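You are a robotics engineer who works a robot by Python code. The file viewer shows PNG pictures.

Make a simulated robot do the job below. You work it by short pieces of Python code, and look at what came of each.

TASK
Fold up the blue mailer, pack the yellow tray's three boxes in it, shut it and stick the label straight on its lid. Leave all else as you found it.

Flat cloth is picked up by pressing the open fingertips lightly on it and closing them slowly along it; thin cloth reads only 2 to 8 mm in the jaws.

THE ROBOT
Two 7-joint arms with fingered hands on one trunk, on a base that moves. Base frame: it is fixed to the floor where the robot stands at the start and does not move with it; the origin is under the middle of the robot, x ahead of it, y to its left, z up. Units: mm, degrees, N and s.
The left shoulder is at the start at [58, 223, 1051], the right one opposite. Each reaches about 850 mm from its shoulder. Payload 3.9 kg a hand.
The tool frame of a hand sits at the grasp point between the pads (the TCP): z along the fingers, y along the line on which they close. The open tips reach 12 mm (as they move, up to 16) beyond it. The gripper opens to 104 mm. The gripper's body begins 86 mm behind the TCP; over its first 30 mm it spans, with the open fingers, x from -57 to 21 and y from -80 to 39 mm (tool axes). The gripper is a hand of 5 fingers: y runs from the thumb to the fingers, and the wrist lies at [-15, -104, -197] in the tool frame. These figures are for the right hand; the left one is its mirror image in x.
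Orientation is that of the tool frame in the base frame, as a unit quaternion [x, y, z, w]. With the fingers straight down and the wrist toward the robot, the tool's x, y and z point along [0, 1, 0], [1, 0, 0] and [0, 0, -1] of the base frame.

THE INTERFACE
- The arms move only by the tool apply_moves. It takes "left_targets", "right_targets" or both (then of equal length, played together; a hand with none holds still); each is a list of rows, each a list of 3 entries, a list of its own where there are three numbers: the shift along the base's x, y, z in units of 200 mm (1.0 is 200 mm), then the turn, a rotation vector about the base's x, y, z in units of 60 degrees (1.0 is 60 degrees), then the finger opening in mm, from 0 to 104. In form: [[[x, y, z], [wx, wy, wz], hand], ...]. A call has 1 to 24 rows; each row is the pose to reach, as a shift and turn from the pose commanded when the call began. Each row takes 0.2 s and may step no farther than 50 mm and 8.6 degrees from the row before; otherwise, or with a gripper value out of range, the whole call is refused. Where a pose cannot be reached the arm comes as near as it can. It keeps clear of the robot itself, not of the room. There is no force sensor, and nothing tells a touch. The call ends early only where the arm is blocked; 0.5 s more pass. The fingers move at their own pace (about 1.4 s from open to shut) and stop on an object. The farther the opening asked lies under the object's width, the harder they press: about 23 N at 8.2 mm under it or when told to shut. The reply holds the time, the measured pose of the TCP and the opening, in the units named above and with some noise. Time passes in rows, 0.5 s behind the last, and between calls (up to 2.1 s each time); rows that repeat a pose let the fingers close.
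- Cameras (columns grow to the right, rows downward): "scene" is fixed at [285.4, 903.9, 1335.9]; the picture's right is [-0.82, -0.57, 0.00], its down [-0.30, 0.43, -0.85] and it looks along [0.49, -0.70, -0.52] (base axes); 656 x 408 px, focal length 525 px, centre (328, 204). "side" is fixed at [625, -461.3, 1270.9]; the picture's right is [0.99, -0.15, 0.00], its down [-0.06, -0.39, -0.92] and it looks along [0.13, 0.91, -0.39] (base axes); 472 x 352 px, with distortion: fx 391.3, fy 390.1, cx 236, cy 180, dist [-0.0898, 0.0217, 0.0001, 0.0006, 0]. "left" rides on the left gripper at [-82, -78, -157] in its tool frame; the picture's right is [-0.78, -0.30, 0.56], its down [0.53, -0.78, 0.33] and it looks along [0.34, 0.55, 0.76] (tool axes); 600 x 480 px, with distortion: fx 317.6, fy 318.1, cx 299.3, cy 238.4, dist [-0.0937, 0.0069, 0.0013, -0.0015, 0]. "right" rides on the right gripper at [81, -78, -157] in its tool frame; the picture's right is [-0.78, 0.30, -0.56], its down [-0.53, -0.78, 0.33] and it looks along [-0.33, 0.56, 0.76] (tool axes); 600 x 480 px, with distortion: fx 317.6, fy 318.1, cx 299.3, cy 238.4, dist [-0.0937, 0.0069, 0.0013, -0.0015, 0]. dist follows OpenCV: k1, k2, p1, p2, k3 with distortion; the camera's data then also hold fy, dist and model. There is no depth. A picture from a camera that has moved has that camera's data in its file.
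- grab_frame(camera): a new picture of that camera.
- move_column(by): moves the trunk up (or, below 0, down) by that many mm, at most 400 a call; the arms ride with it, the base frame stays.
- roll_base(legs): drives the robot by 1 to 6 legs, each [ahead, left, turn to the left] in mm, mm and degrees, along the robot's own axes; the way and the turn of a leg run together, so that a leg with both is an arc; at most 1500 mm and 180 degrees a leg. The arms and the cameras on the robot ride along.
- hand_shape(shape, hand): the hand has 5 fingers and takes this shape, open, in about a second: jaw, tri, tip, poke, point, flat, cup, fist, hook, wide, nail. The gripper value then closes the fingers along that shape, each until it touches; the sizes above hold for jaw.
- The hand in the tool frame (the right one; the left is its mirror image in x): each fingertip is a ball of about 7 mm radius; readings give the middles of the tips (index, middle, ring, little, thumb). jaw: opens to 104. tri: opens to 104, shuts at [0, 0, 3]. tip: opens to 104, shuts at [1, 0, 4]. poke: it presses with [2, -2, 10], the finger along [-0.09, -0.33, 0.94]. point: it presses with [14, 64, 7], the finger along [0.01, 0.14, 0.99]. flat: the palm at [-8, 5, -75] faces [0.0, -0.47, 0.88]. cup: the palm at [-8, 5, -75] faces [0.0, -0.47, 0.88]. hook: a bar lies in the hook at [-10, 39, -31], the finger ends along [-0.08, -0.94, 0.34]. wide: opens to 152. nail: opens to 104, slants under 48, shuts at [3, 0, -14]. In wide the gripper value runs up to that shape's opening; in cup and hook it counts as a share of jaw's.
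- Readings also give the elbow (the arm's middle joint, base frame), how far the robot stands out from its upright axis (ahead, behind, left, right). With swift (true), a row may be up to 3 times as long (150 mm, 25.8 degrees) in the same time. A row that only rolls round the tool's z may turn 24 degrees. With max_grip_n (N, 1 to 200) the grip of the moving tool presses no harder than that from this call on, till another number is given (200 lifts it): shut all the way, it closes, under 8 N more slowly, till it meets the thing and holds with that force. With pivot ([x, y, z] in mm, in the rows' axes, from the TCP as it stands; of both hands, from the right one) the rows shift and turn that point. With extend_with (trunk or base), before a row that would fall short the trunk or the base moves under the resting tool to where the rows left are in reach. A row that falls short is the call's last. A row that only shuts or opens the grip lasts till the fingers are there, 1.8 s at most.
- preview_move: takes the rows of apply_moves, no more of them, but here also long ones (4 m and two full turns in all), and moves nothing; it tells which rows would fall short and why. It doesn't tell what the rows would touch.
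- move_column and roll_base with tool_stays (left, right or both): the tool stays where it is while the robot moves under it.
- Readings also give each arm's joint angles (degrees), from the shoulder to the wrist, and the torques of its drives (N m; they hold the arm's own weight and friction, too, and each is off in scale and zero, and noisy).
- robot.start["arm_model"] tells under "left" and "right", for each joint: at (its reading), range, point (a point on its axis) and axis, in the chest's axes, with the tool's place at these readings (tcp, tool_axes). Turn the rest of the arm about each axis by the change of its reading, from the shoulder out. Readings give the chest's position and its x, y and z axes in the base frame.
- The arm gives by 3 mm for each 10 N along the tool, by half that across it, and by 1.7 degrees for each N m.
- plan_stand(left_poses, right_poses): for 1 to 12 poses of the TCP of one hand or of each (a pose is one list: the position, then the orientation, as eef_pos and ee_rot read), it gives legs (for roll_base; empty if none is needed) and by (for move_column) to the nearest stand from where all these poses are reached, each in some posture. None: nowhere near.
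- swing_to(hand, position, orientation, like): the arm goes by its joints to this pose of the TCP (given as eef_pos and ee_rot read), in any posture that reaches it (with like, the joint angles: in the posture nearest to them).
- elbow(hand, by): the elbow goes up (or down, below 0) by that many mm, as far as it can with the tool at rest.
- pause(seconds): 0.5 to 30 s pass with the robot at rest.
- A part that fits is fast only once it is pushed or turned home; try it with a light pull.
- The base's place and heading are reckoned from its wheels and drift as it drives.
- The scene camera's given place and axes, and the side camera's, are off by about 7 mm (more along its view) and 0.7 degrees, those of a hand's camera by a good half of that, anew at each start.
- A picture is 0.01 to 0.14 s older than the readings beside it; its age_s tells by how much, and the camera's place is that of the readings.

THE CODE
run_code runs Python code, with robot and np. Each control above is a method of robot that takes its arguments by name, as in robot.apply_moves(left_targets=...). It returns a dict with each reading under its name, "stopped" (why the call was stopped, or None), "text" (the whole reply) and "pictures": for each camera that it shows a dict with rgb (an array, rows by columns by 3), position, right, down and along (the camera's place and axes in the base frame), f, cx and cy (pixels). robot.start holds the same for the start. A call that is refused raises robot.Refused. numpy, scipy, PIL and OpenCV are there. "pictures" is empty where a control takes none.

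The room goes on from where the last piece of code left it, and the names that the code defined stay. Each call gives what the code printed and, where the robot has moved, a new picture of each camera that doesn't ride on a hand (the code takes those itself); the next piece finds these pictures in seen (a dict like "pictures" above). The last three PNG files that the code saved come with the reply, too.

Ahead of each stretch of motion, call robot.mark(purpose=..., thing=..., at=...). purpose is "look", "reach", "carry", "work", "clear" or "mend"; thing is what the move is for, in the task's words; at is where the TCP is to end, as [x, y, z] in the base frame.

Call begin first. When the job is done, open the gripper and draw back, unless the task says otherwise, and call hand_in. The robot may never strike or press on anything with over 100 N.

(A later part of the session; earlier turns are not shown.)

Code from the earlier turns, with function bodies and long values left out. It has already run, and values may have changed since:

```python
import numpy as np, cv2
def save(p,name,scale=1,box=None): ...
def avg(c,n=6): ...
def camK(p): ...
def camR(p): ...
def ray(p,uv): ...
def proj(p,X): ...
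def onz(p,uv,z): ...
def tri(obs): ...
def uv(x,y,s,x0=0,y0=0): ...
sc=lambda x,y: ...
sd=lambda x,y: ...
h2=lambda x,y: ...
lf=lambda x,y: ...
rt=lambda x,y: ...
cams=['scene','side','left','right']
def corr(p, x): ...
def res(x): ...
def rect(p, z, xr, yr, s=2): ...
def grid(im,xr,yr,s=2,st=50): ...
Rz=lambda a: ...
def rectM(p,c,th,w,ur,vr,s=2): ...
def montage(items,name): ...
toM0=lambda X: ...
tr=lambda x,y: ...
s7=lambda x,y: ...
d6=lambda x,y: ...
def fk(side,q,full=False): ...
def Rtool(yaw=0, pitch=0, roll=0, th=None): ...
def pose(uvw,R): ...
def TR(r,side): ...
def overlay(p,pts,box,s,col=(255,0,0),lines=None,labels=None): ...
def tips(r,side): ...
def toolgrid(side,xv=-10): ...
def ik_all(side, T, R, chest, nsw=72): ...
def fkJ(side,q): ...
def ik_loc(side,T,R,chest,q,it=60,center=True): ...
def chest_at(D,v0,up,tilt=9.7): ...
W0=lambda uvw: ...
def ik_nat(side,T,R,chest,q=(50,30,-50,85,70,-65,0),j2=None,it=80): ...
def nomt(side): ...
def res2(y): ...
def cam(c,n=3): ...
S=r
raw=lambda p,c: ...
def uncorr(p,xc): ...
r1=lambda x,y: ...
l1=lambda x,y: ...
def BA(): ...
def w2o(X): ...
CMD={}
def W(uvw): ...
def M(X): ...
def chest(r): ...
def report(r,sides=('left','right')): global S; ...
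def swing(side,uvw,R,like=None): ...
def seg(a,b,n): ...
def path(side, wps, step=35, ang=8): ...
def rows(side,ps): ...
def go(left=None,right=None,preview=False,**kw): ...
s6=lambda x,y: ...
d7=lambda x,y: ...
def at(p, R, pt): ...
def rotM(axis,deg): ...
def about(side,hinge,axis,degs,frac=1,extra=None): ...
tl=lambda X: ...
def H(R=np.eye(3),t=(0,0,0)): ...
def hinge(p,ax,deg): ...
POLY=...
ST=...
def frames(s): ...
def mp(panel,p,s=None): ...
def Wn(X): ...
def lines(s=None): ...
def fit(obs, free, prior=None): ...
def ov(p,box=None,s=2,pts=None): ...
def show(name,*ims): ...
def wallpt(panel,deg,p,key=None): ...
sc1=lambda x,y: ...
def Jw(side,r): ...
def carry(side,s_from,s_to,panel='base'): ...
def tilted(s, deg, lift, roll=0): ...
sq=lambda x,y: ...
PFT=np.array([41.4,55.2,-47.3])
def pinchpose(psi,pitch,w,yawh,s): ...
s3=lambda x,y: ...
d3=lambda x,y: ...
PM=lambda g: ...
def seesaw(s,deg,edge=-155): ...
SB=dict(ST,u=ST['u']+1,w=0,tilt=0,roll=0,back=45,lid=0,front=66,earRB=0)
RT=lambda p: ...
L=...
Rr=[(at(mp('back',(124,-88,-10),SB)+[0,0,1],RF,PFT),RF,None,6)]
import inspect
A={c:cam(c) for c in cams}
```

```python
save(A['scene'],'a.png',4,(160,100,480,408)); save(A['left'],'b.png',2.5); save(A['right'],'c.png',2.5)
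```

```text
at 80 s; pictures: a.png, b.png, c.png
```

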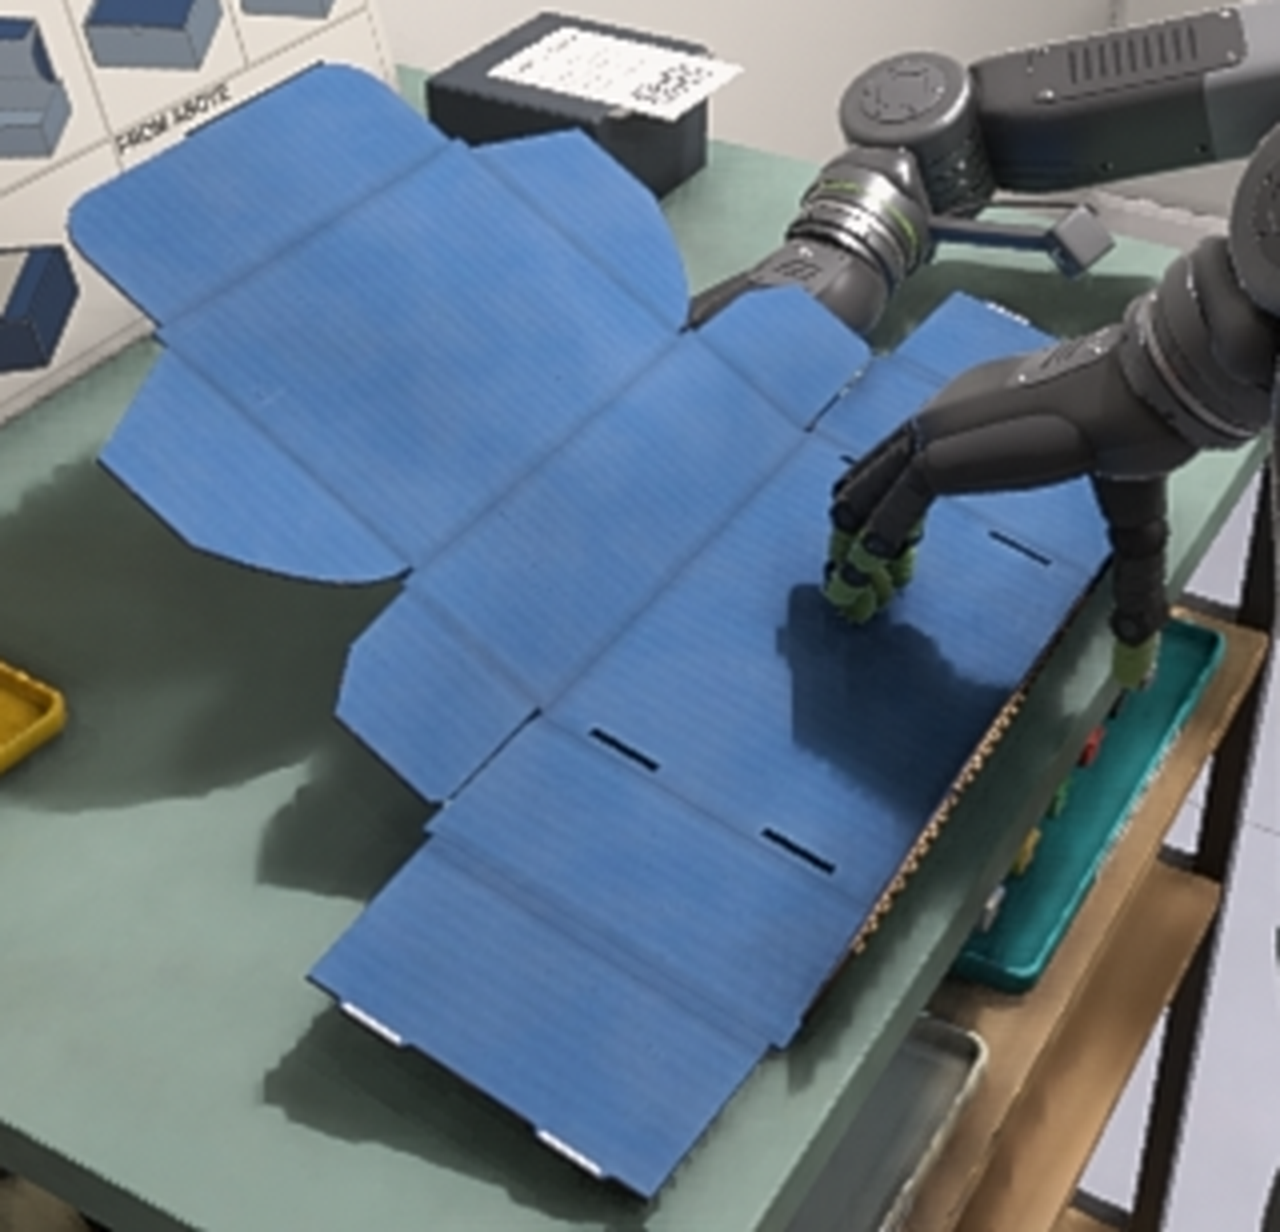

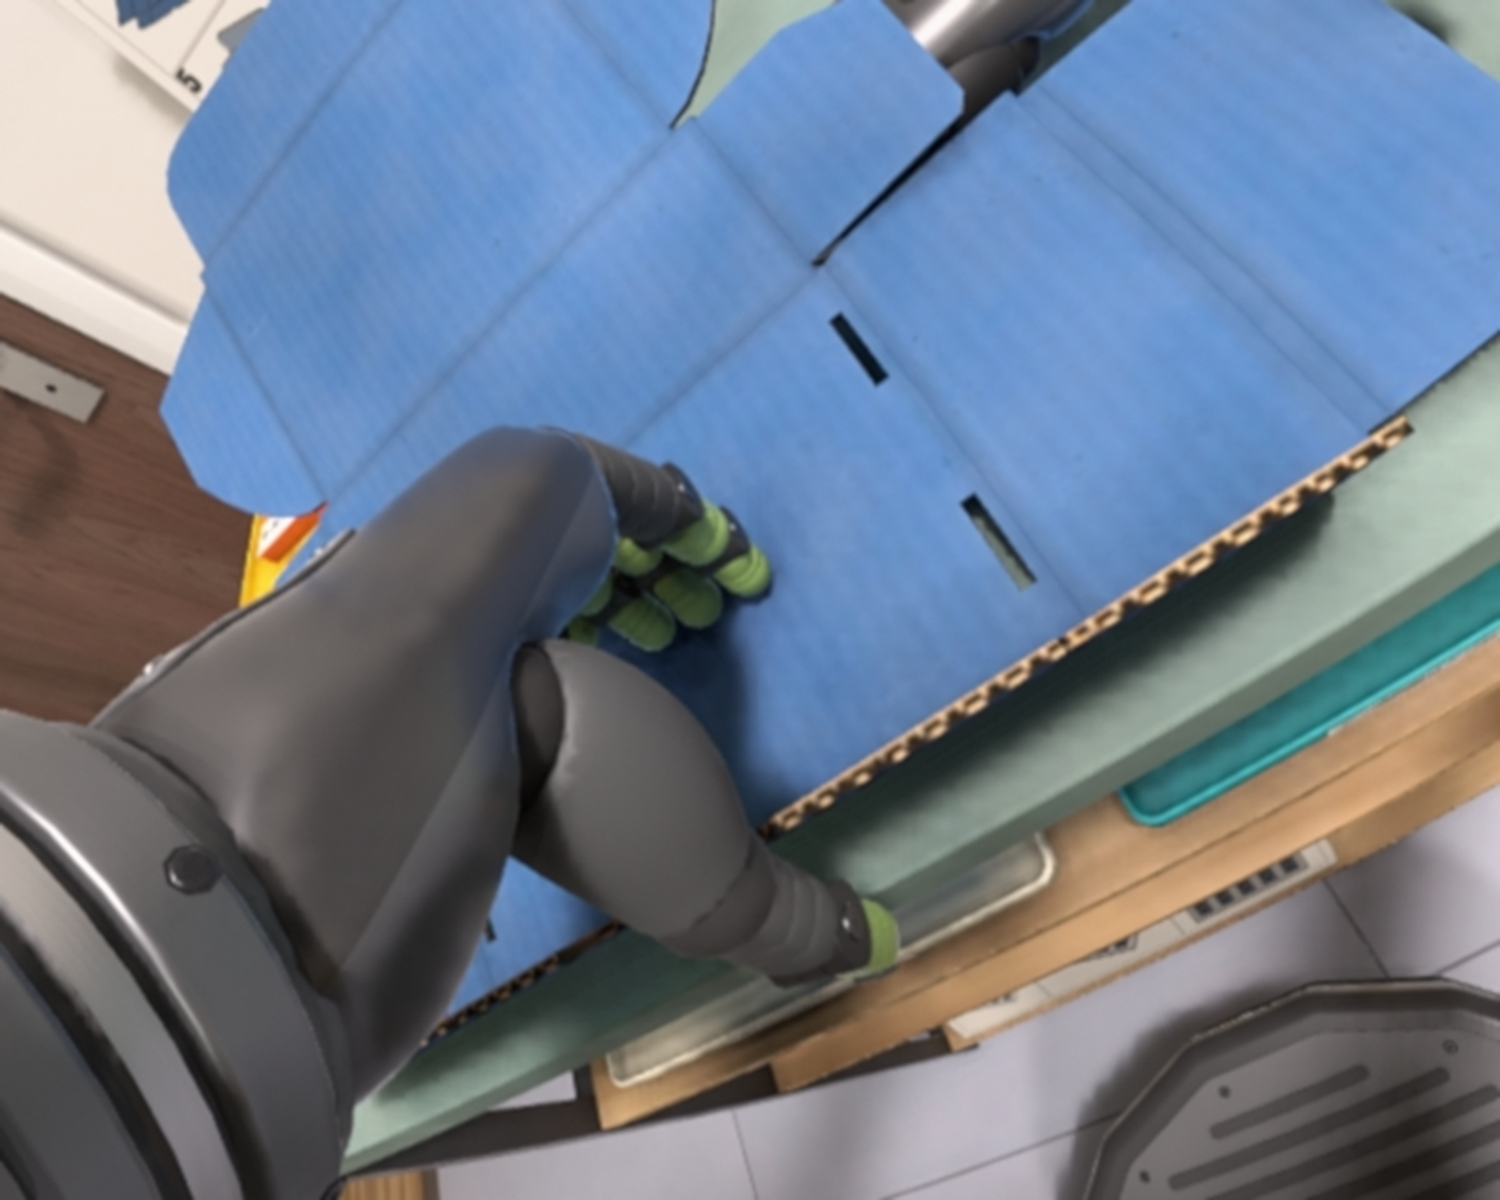

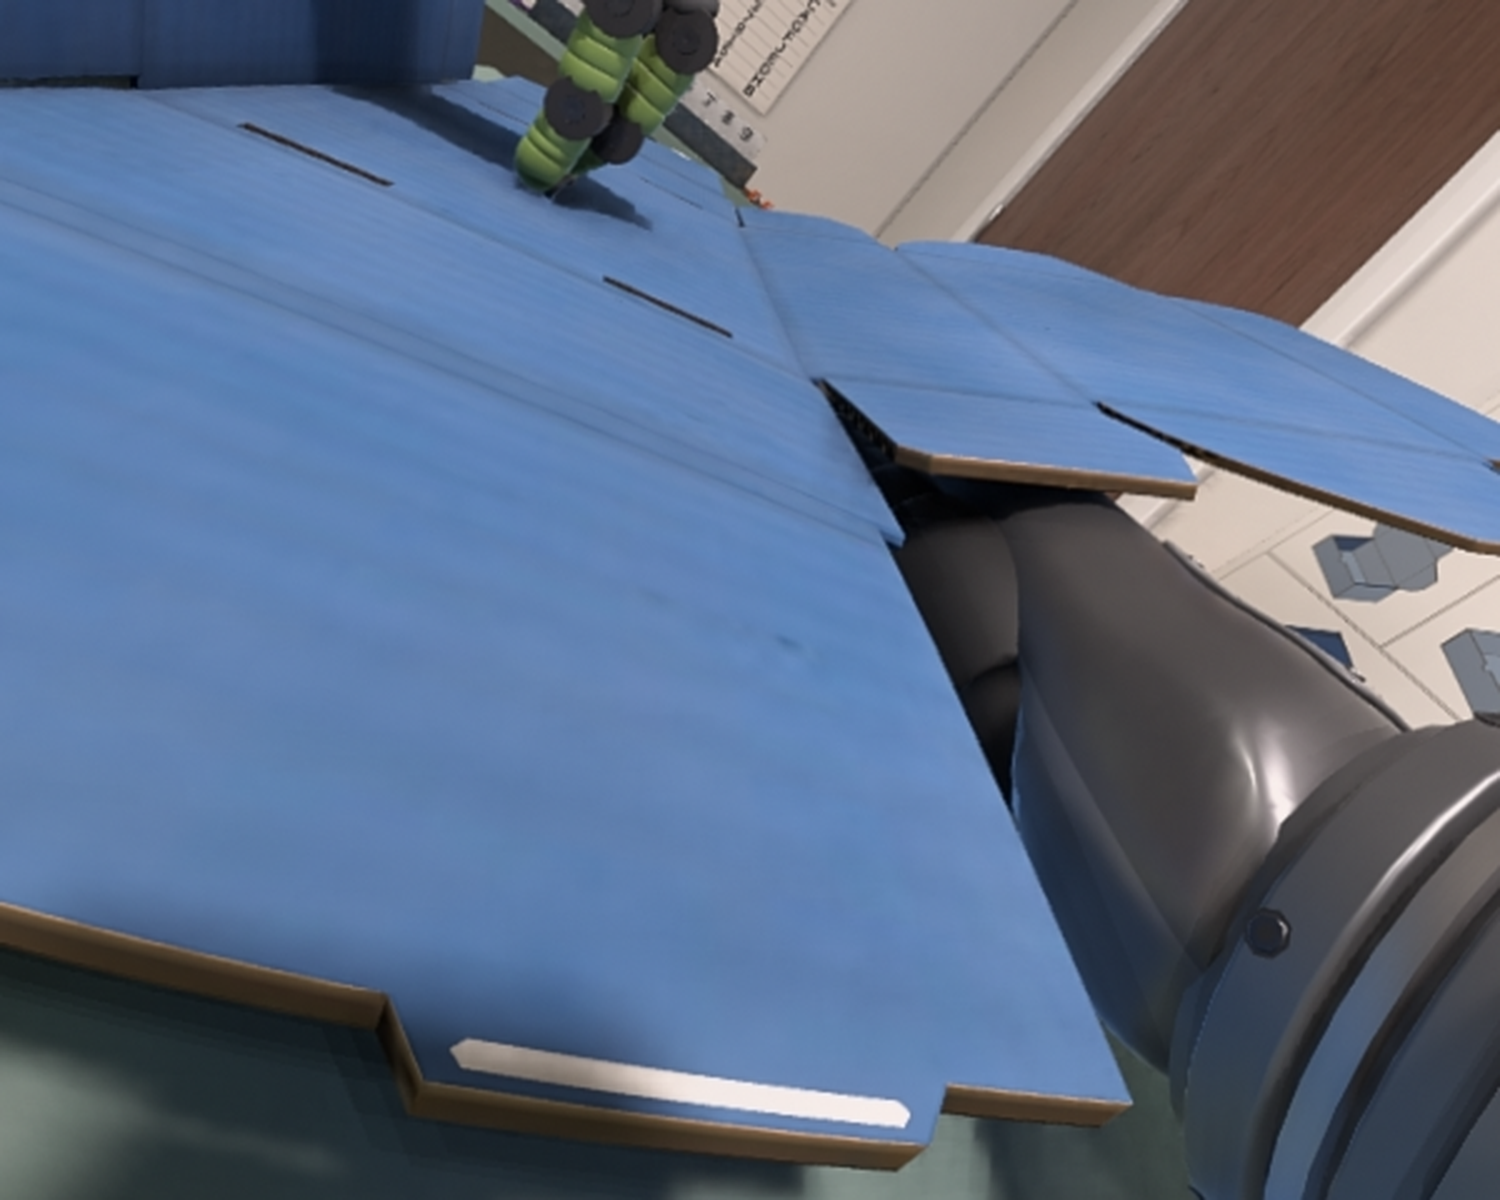

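```python
sc=lambda x,y:np.array(uv(x,y,4,160,100)); lf=lambda x,y:np.array(uv(x,y,2.5,0,0))
P=A['scene'];Lc=A['left'];Rc=A['right']
obs=[(P,sc(540,711),'base',(68,105.7)),(P,sc(810,429),'base',(68,-105.7)),
(P,sc(592,733),'base',(46,101.7)),(P,sc(657,768),'base',(24,101.7)),(P,sc(765,832),'base',(-24,101.7)),(P,sc(833,870),'base',(-46,101.7)),
(P,sc(991,534),'base',(-24,-101.7)),(P,sc(1050,563),'base',(-46,-101.7)),
(Lc,lf(836,317),'base',(46,-101.7)),(Lc,lf(882,383),'base',(24,-101.7)),(Lc,lf(968,498),'base',(-24,-101.7)),(Lc,lf(1030,587),'base',(-46,-101.7)),(Lc,lf(818,265),'base',(68,-105.7)),
(Rc,lf(243,125),'base',(-46,-101.7)),(Rc,lf(388,183),'base',(-24,-101.7)),(Rc,lf(606,279),'base',(24,-101.7)),(Rc,lf(730,335),'base',(46,-101.7)),
(P,sc(411,569),'back',(135.5,97)),(P,sc(683,331),'back',(135.5,-97)),(Lc,lf(672,127),'back',(135.5,-97)),(Rc,lf(1099,404),'back',(135.5,-97)),
(P,sc(161,332),'lid',(264,97)),(P,sc(460,142),'lid',(264,-97)),(Lc,lf(203,275),'lid',(264,97)),
(Lc,lf(770,832),'front',(-134,-11))]
ST.update(u=-65,tilt=12,back=15,front=90)
fit(obs[:-1],['u','v','w','yaw','tilt','roll','back','lid'])
show('a.png',ov(A['scene'],s=1.5),ov(A['side'],s=1.8))
show('b.png',ov(A['left'],s=1.5),ov(A['right'],s=1.5))
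print(mp('base',(-68,-107)),mp('base',(-68,107)),mp('base',(68,-107)),mp('base',(68,107)))
```

```text
{'u': -67.2, 'v': 19.9, 'w': 14.7, 'yaw': 0.1, 'tilt': 13.1, 'roll': -0.8, 'back': 18.3, 'lid': -0.7} res [[0.5, -0.2], [0.7, -0.2], [2.0, 0.3], [-1.1, -0.7], [1.4, 0.8], [-1.7, -0.5], [2.5, -0.3], [-0.3, -1.3], [1.9, 2.3], [-1.2, -3.0], [2.6, 4.8], [-2.3, -2.2], [-0.8, 0.1], [3.9, 1.5], [-6.2, -2.0], [5.1, 2.4], [-3.4, -1.3], [1.4, 0.1], [0.5, 0.4], [-0.6, 0.5], [0.4, 0.3], [-0.9, 0.9], [0.6, -0.9], [0.1, -0.7]]
[-133.57  -87.15    0.57] [-133.19  126.83   -2.17] [ -1.14 -86.99  31.49] [ -0.76 127.    28.75]
at 80 s; pictures: a.png, b.png
```

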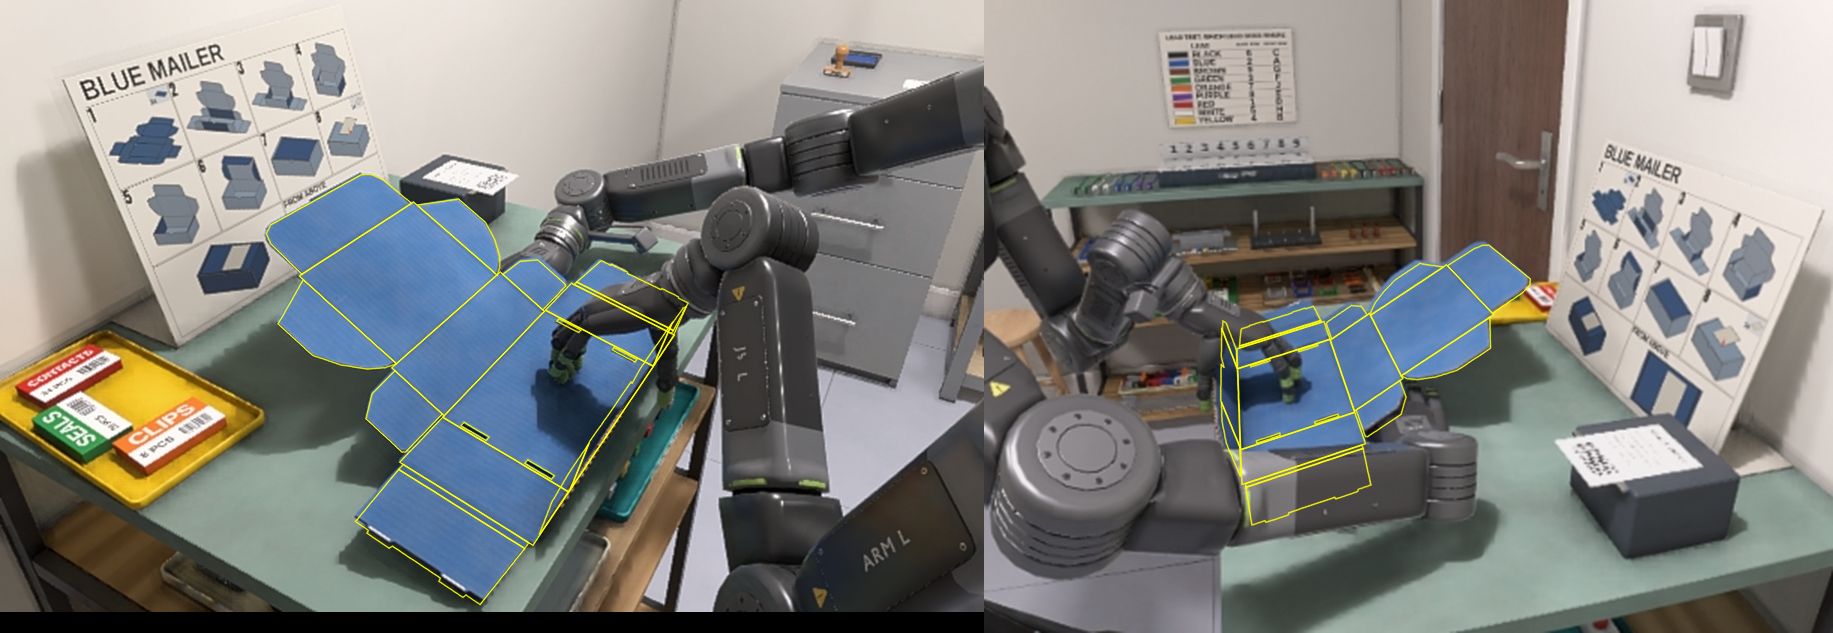

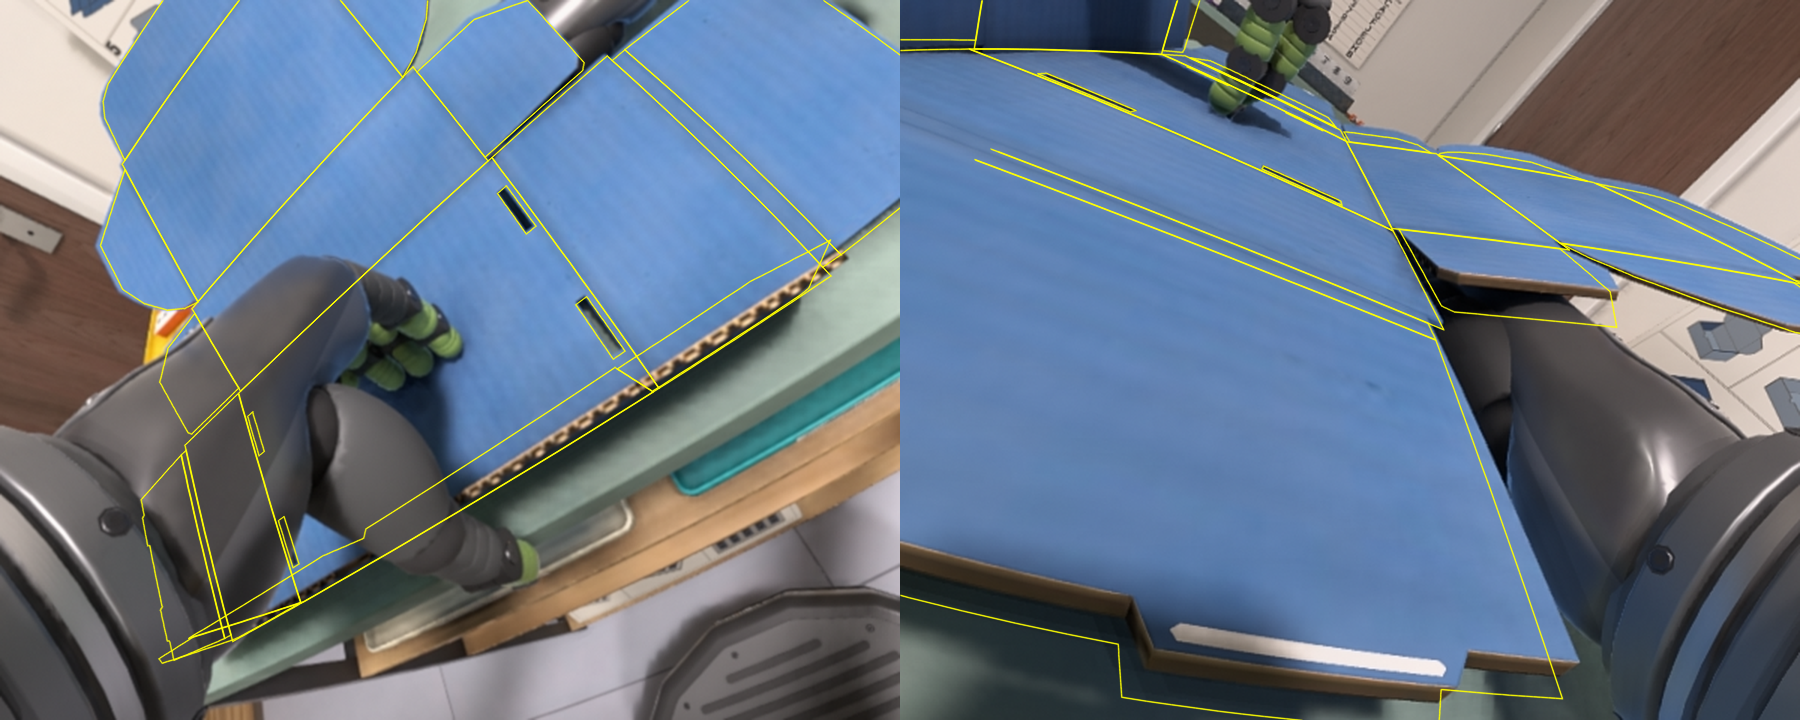

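```python
for a in (70,75,80,85,90):
    s=dict(ST,front=a)
    print(a,[np.round(proj(Lc,W(mp('front',p,s)))[0]*2.5) for p in [(-134,-11),(-134,-104.5),(-134,-150),(-134,80)]],mp('front',(-134,-11),s))
ST['front']=83
show('b.png',ov(A['left'],s=2.2),ov(A['side'],(80,150,260,290),s=5))
save(A['side'],'c.png',6,(80,150,260,290))
```

```text
70 [array([665., 989.]), array([1113.,  740.]), array([1406.,  562.]), array([ 401., 1122.])] [-169.49    9.62   54.6 ]
75 [array([649., 963.]), array([1090.,  708.]), array([1380.,  526.]), array([ 388., 1101.])] [-164.53    9.65   57.53]
80 [array([633., 936.]), array([1068.,  675.]), array([1353.,  492.]), array([ 378., 1079.])] [-159.34    9.67   60.02]
85 [array([620., 908.]), array([1045.,  643.]), array([1325.,  458.]), array([ 369., 1057.])] [-153.96    9.69   62.05]
90 [array([608., 880.]), array([1024.,  611.]), array([1297.,  426.]), array([ 362., 1033.])] [-148.41    9.7    63.6 ]
at 80 s; pictures: c.png
```

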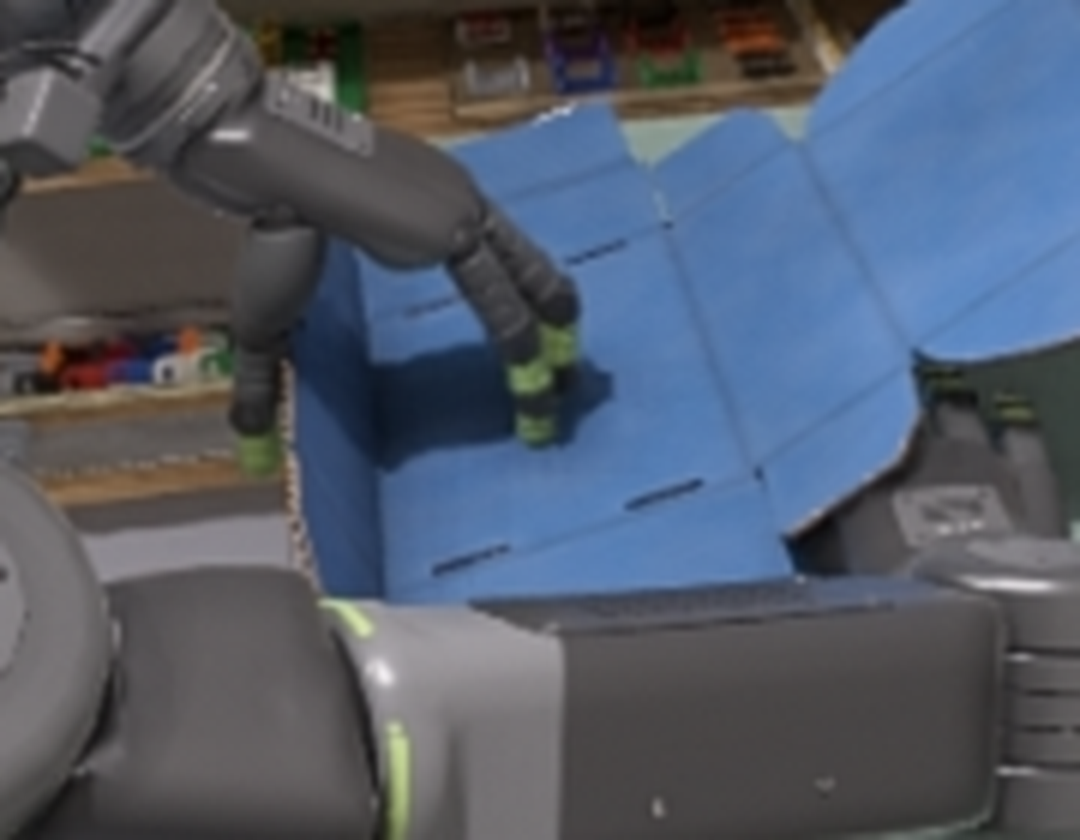

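```python
print(POLY['earRB'],POLY['earRF'],POLY['outR'],POLY['spR'],POLY['inR'],POLY['dustR'],POLY['tuck'],POLY['front'],sep='\n')
SB=dict(ST,u=-65.4,v=19.9,w=0,tilt=0,roll=0,yaw=0.1,lid=0,front=71)
def bw(deg,over=0,v=-88,r=56): return mp('back',(68+r,v,-10+over),dict(SB,back=deg))
Rr=[]
for deg,p,ov_,n in[(45,31,2,4),(60,33,3,1),(75,35,3,1),(90,36,3,1),(103,36,3,1),(115,36,3,1),(125,36,3,2)]:
    R=Rtool(85,p); Rr.append((at(bw(deg,ov_),R,PFT),R,None,n)); print(deg,bw(deg,ov_))
l0=M(CMD['left'][0])
L=[(l0,None,None,2),(l0+[0,0,-5],None,None,2)]
go(left=L,right=Rr,preview=True)
```

```text
[(70.5, -104.5), (70.5, -164), (73, -166.7), (116.5, -166.7), (129.5, -142.5), (131.5, -104.5)]
[(-70.5, -104.5), (-70.5, -164), (-73, -166.7), (-116.5, -166.7), (-129.5, -142.5), (-131.5, -104.5)]
[(-68, -107), (-68, -176), (68, -176), (68, -107)]
[(-64, -176), (-64, -183), (64, -183), (64, -176)]
[(-64, -183), (-60, -248), (-47, -248), (-46, -251), (-24, -251), (-23, -248), (23, -248), (24, -251), (46, -251), (47, -248), (60, -248), (64, -183)]
[(135.5, -97), (136, -99), (140, -110), (150, -125), (169, -142), (192.7, -155.3), (236, -155.3), (258.5, -97)]
[(264, -93), (308, -91), (320, -85), (326, -73), (326, 73), (320, 85), (308, 91), (264, 93)]
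[(-68, -104.5), (-134, -104.5), (-134, -11), (-124, 0), (-134, 11), (-134, 104.5), (-68, 104.5)]
45 [ 48.01 -67.9   33.94]
60 [ 36.82 -67.92  45.  ]
75 [ 24.01 -67.94  52.28]
90 [  9.75 -67.97  56.  ]
103 [ -3.02 -67.99  56.14]
115 [-14.57 -68.01  53.71]
125 [-23.63 -68.03  49.89]
11 rows: every row is in reach
left fingertips at the last pose, as now bent (base frame): [[596.0, 297.0, 817.0], [595.0, 314.0, 819.0], [597.0, 330.0, 824.0], [596.0, 343.0, 841.0], [496.0, 296.0, 823.0]]
right fingertips at the last pose, as now bent (base frame): [[679.0, 299.0, 875.0], [701.0, 311.0, 879.0], [723.0, 301.0, 878.0], [745.0, 276.0, 875.0], [652.0, 256.0, 871.0]]
at 80 s; pictures: scene, side
```

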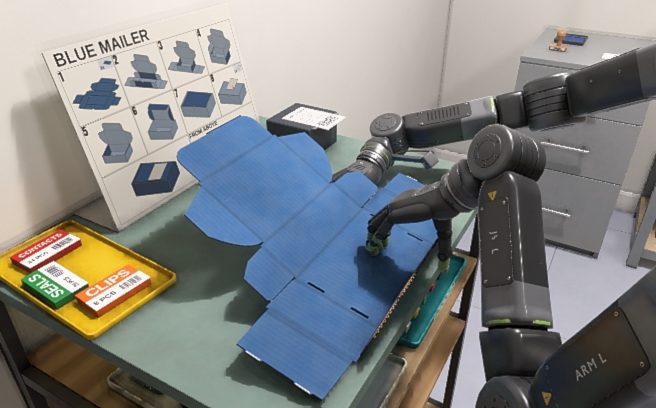

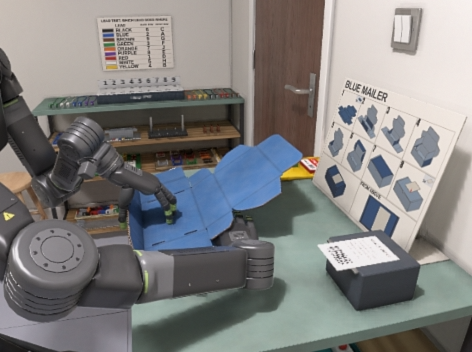

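```python
robot.mark(purpose='work',thing='blue mailer',at=W(Rr[-1][0]).tolist())
go(left=L,right=Rr[:2])
A={c:cam(c) for c in cams}
ST.update(SB); ST['back']=58
def look():
    global A
    A={c:cam(c) for c in cams}; view()
def view():
    show('a.png',ov(A['scene'],(130,40,500,408),s=2.4),ov(A['side'],(60,80,340,320),s=3.6))
    show('b.png',ov(A['left'],s=1.6),ov(A['right'],s=1.6))
view()
```

```text
left tcp [-119.43  -15.8    10.61] err [ 1.21 -1.24  8.67] 2.3deg g 83.4 q [  21.    1.  -52.  118.  -15. -106.   44.] tq [3.76, -1.15, 1.34, -1.04, 1.11, -1.58, -0.37]
   tips [[-69.0, -21.8, 7.1], [-68.6, -6.1, 8.4], [-76.4, 10.0, 11.5], [-73.7, 23.3, 25.6], [-168.7, -14.0, 7.0]]
right tcp [ 77.52 -91.75 -22.59] err [1.25 0.24 2.14] 0.6deg g 0.2 q [ 57.  25. -64.  43. 136. -66. -99.] tq [17.85, 2.59, 4.63, 5.09, 1.64, -0.83, 0.12]
   tips [[72.3, -22.9, 51.1], [95.7, -15.0, 51.0], [116.7, -26.8, 50.4], [135.9, -54.7, 48.6], [42.4, -66.3, 53.6]]
  >> left joints allow a turn about the tool's z of: [250.0, -20.0]
  >> right joints allow a turn about the tool's z of: [60.0, -20.0]
at 82 s; pictures: scene, side, a.png, b.png
```

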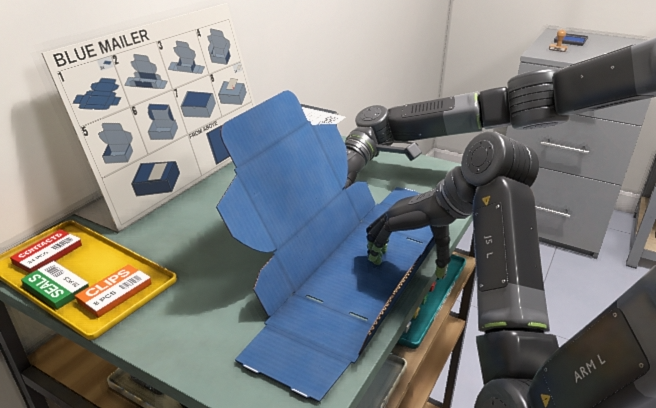

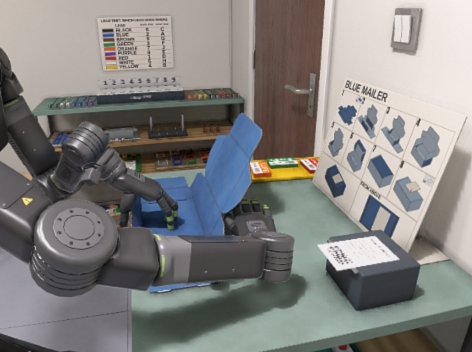

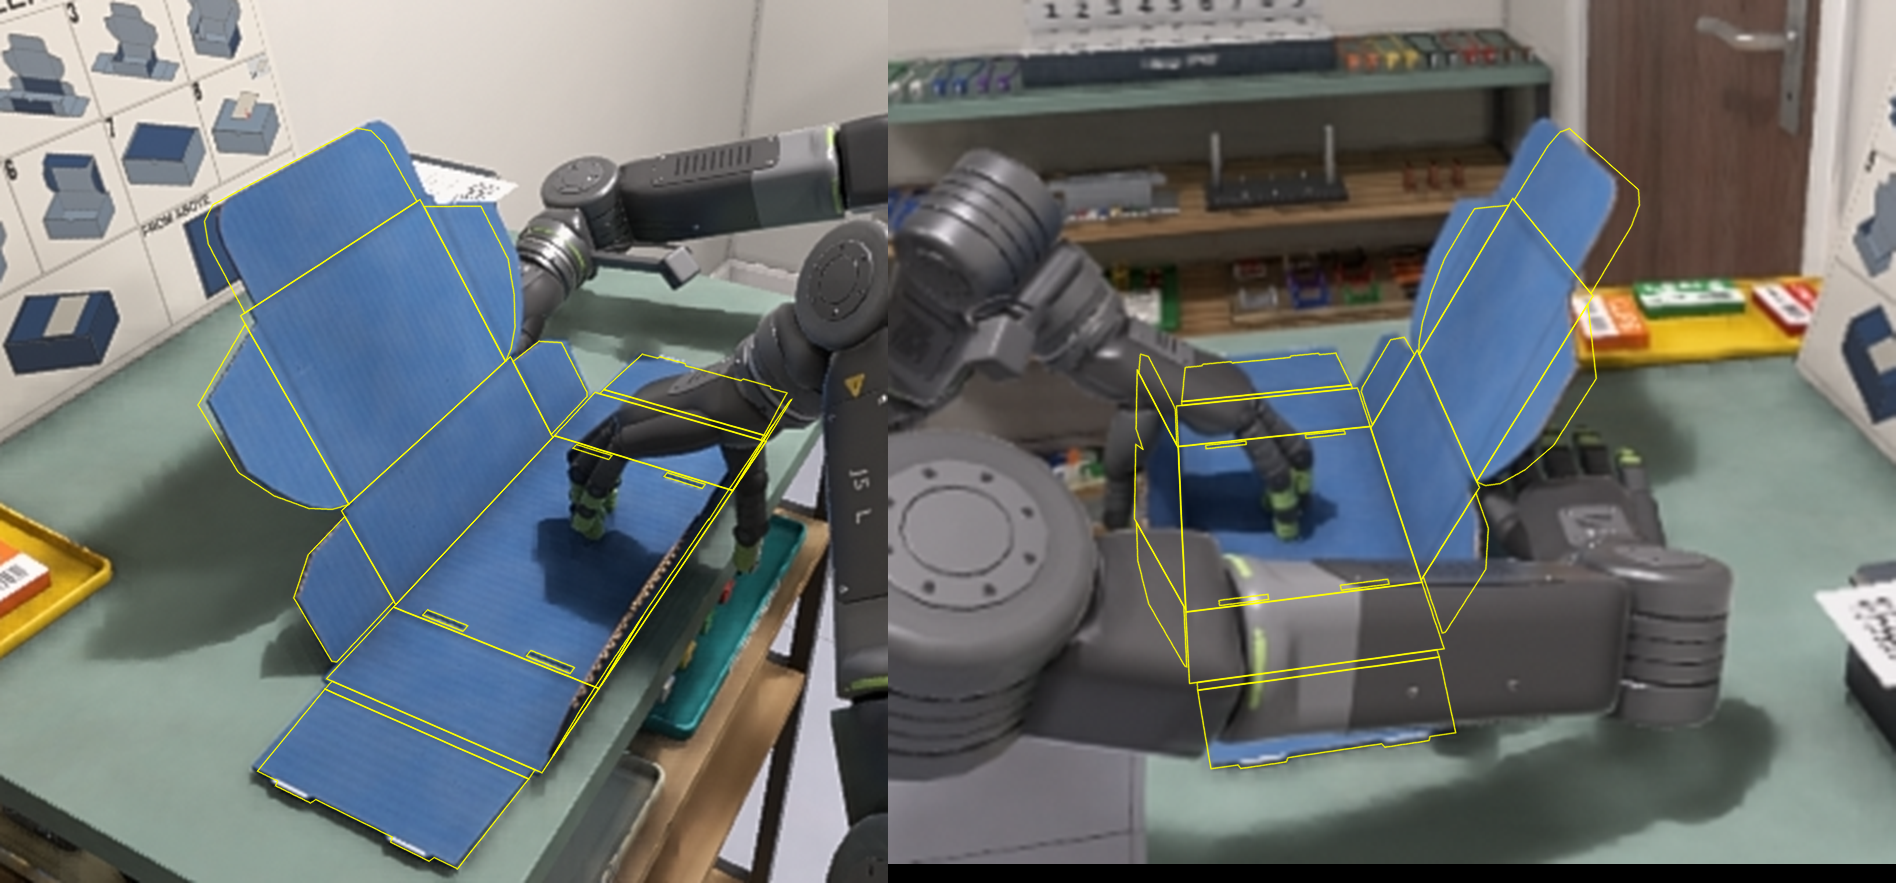

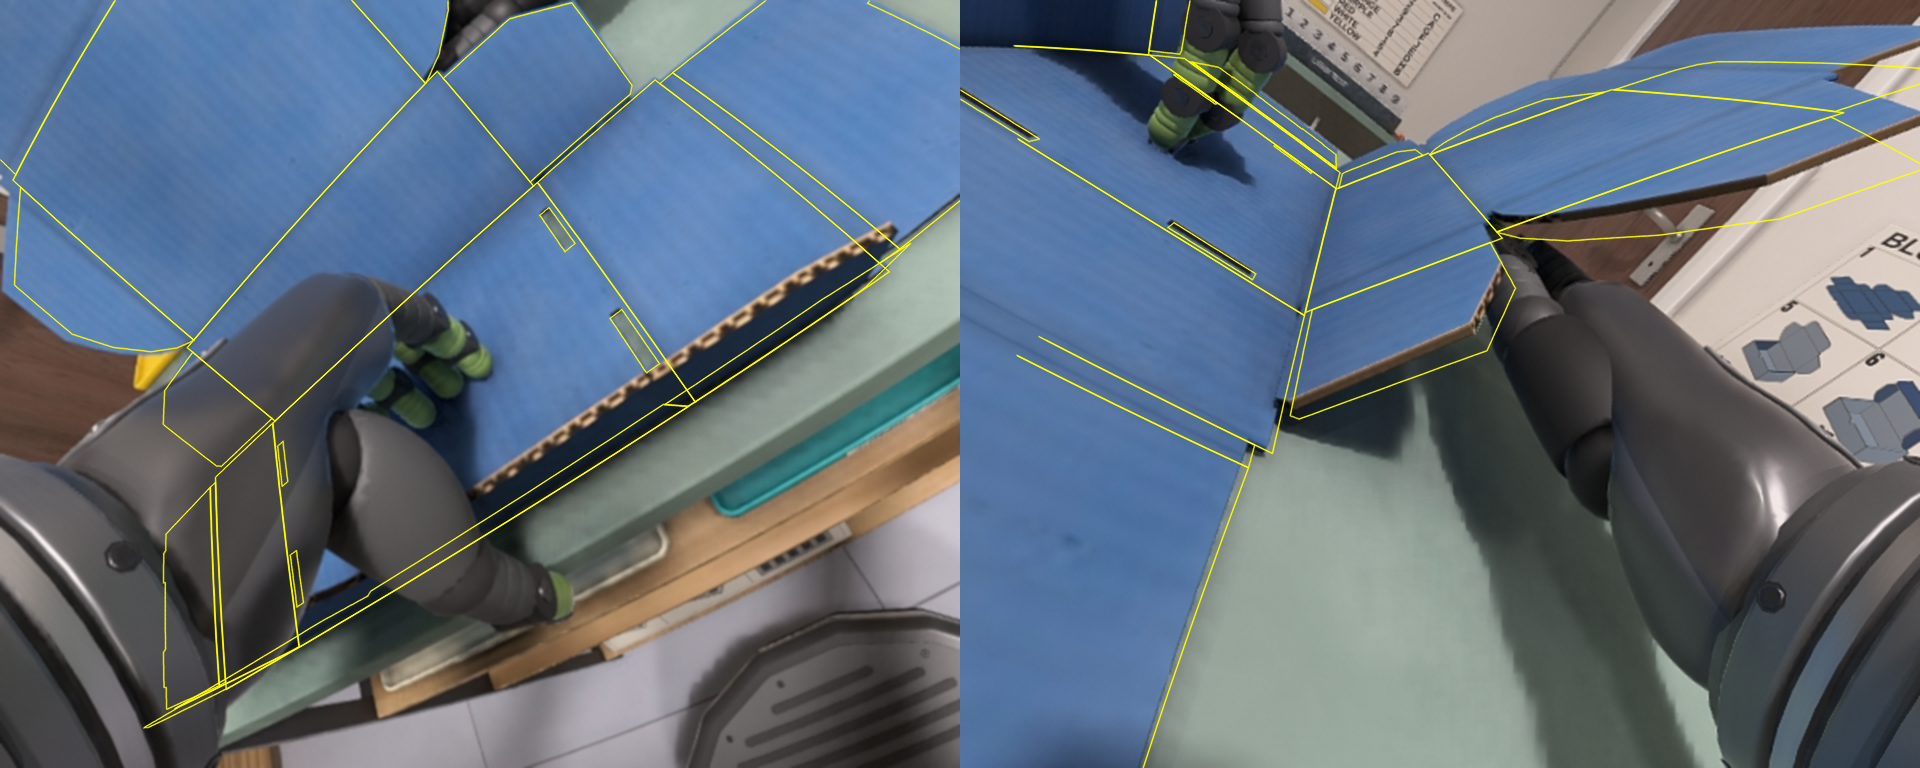

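```python
print(S['right_fingertips'],PFT)
print(S['left_fingertips'])
print(S['text'])
```

```text
[[11.7, 97.3, -24.4], [-10.8, 105.7, -18.7], [-32.9, 97.2, -23.5], [-54.6, 74.5, -36.2], [37.3, 60.2, -51.7]] [ 41.4  55.2 -47.3]
[[-4.6, 50.6, 3.5], [11.1, 50.5, 2.9], [27.1, 42.2, 0.4], [41.1, 44.6, -13.1], [0.2, -49.3, 3.4]]
time_s: 81.6
left_eef_pos: [548.7, 297.6, 833.1]
left_ee_rot: [0.687, 0.726, 0.016, -0.014]
left_grip_width: 83.4
left_shape: jaw
left_fingertips: [[-4.6, 50.6, 3.5], [11.1, 50.5, 2.9], [27.1, 42.2, 0.4], [41.1, 44.6, -13.1], [0.2, -49.3, 3.4]]
left_joint angles: [21.0, 1.1, -52.2, 118.1, -15.3, -105.8, 44.2]
left_joint torques: [3.76, -1.15, 1.34, -1.04, 1.11, -1.58, -0.37]
left_elbow: [303.9, 507.4, 862.6]
right_eef_pos: [751.4, 238.7, 799.9]
right_ee_rot: [0.005, 0.958, 0.286, 0.002]
right_grip_width: 0.2
right_shape: flat
right_fingertips: [[11.7, 97.3, -24.4], [-10.8, 105.7, -18.7], [-32.9, 97.2, -23.5], [-54.6, 74.5, -36.2], [37.3, 60.2, -51.7]]
right_joint angles: [57.4, 24.9, -63.5, 43.1, 136.2, -66.0, -99.4]
right_joint torques: [17.85, 2.59, 4.63, 5.09, 1.64, -0.83, 0.12]
right_elbow: [486.1, -39.2, 1002.5]
left joints allow a turn about the tool's z of: [250.0, -20.0]
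right joints allow a turn about the tool's z of: [60.0, -20.0]
trunk travel left (down, up): [-285.0, 106.0]
robot x, y, heading: [184.7, 283.7, 4.7]
stands out: [629.0, 376.0, 290.0, 418.0]
chest position: [166.0, 281.1, 1170.8]
chest axes: [[0.9956, 0.0838, -0.0425], [-0.0838, 0.9965, 0.0012], [0.0424, 0.0024, 0.9991]]
at 82 s; pictures: none, as the robot has not moved
```

```python
PFT2=np.array([36.5,61,-52.5])
Rr=[]
for deg,p,ov_,n in[(75,35,2,1),(90,36,3,1),(103,36,3,1),(115,36,3,1),(125,36,3,2)]:
    R=Rtool(85,p); Rr.append((at(bw(deg,ov_,r=54),R,PFT2),R,None,n))
robot.mark(purpose='work',thing='blue mailer',at=W(Rr[-1][0]).tolist())
go(right=Rr)
ST['back']=122; ST['front']=80
look(); print(S['right_fingertips'])
```

```text
left tcp [-119.73  -15.78   10.61] err [ 0.91 -1.21  8.67] 2.3deg g 83.9 q [  21.    1.  -52.  118.  -15. -106.   44.] tq [2.96, -0.46, 0.48, -0.46, 0.98, -1.39, -0.33]
   tips [[-69.3, -21.7, 7.1], [-68.9, -6.1, 8.4], [-76.7, 10.0, 11.5], [-74.0, 23.4, 25.6], [-169.0, -13.9, 7.0]]
right tcp [ 16.26 -88.62 -25.09] err [4.   1.01 4.99] 0.7deg g 0.2 q [ 48.  35. -62.  65. 138. -58. -97.] tq [12.53, 4.72, 3.8, 5.01, 0.62, -1.01, -0.05]
   tips [[10.8, -24.1, 52.4], [34.1, -16.1, 52.8], [55.2, -27.9, 51.5], [74.4, -55.6, 48.2], [-22.9, -68.6, 45.2]]
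  >> right joints allow a turn about the tool's z of: [80.0, -100.0]
[[11.7, 97.3, -24.4], [-10.8, 105.7, -18.7], [-32.9, 97.2, -23.5], [-54.6, 74.5, -36.2], [41.0, 54.8, -46.9]]
at 83 s; pictures: scene, side, a.png, b.png
```

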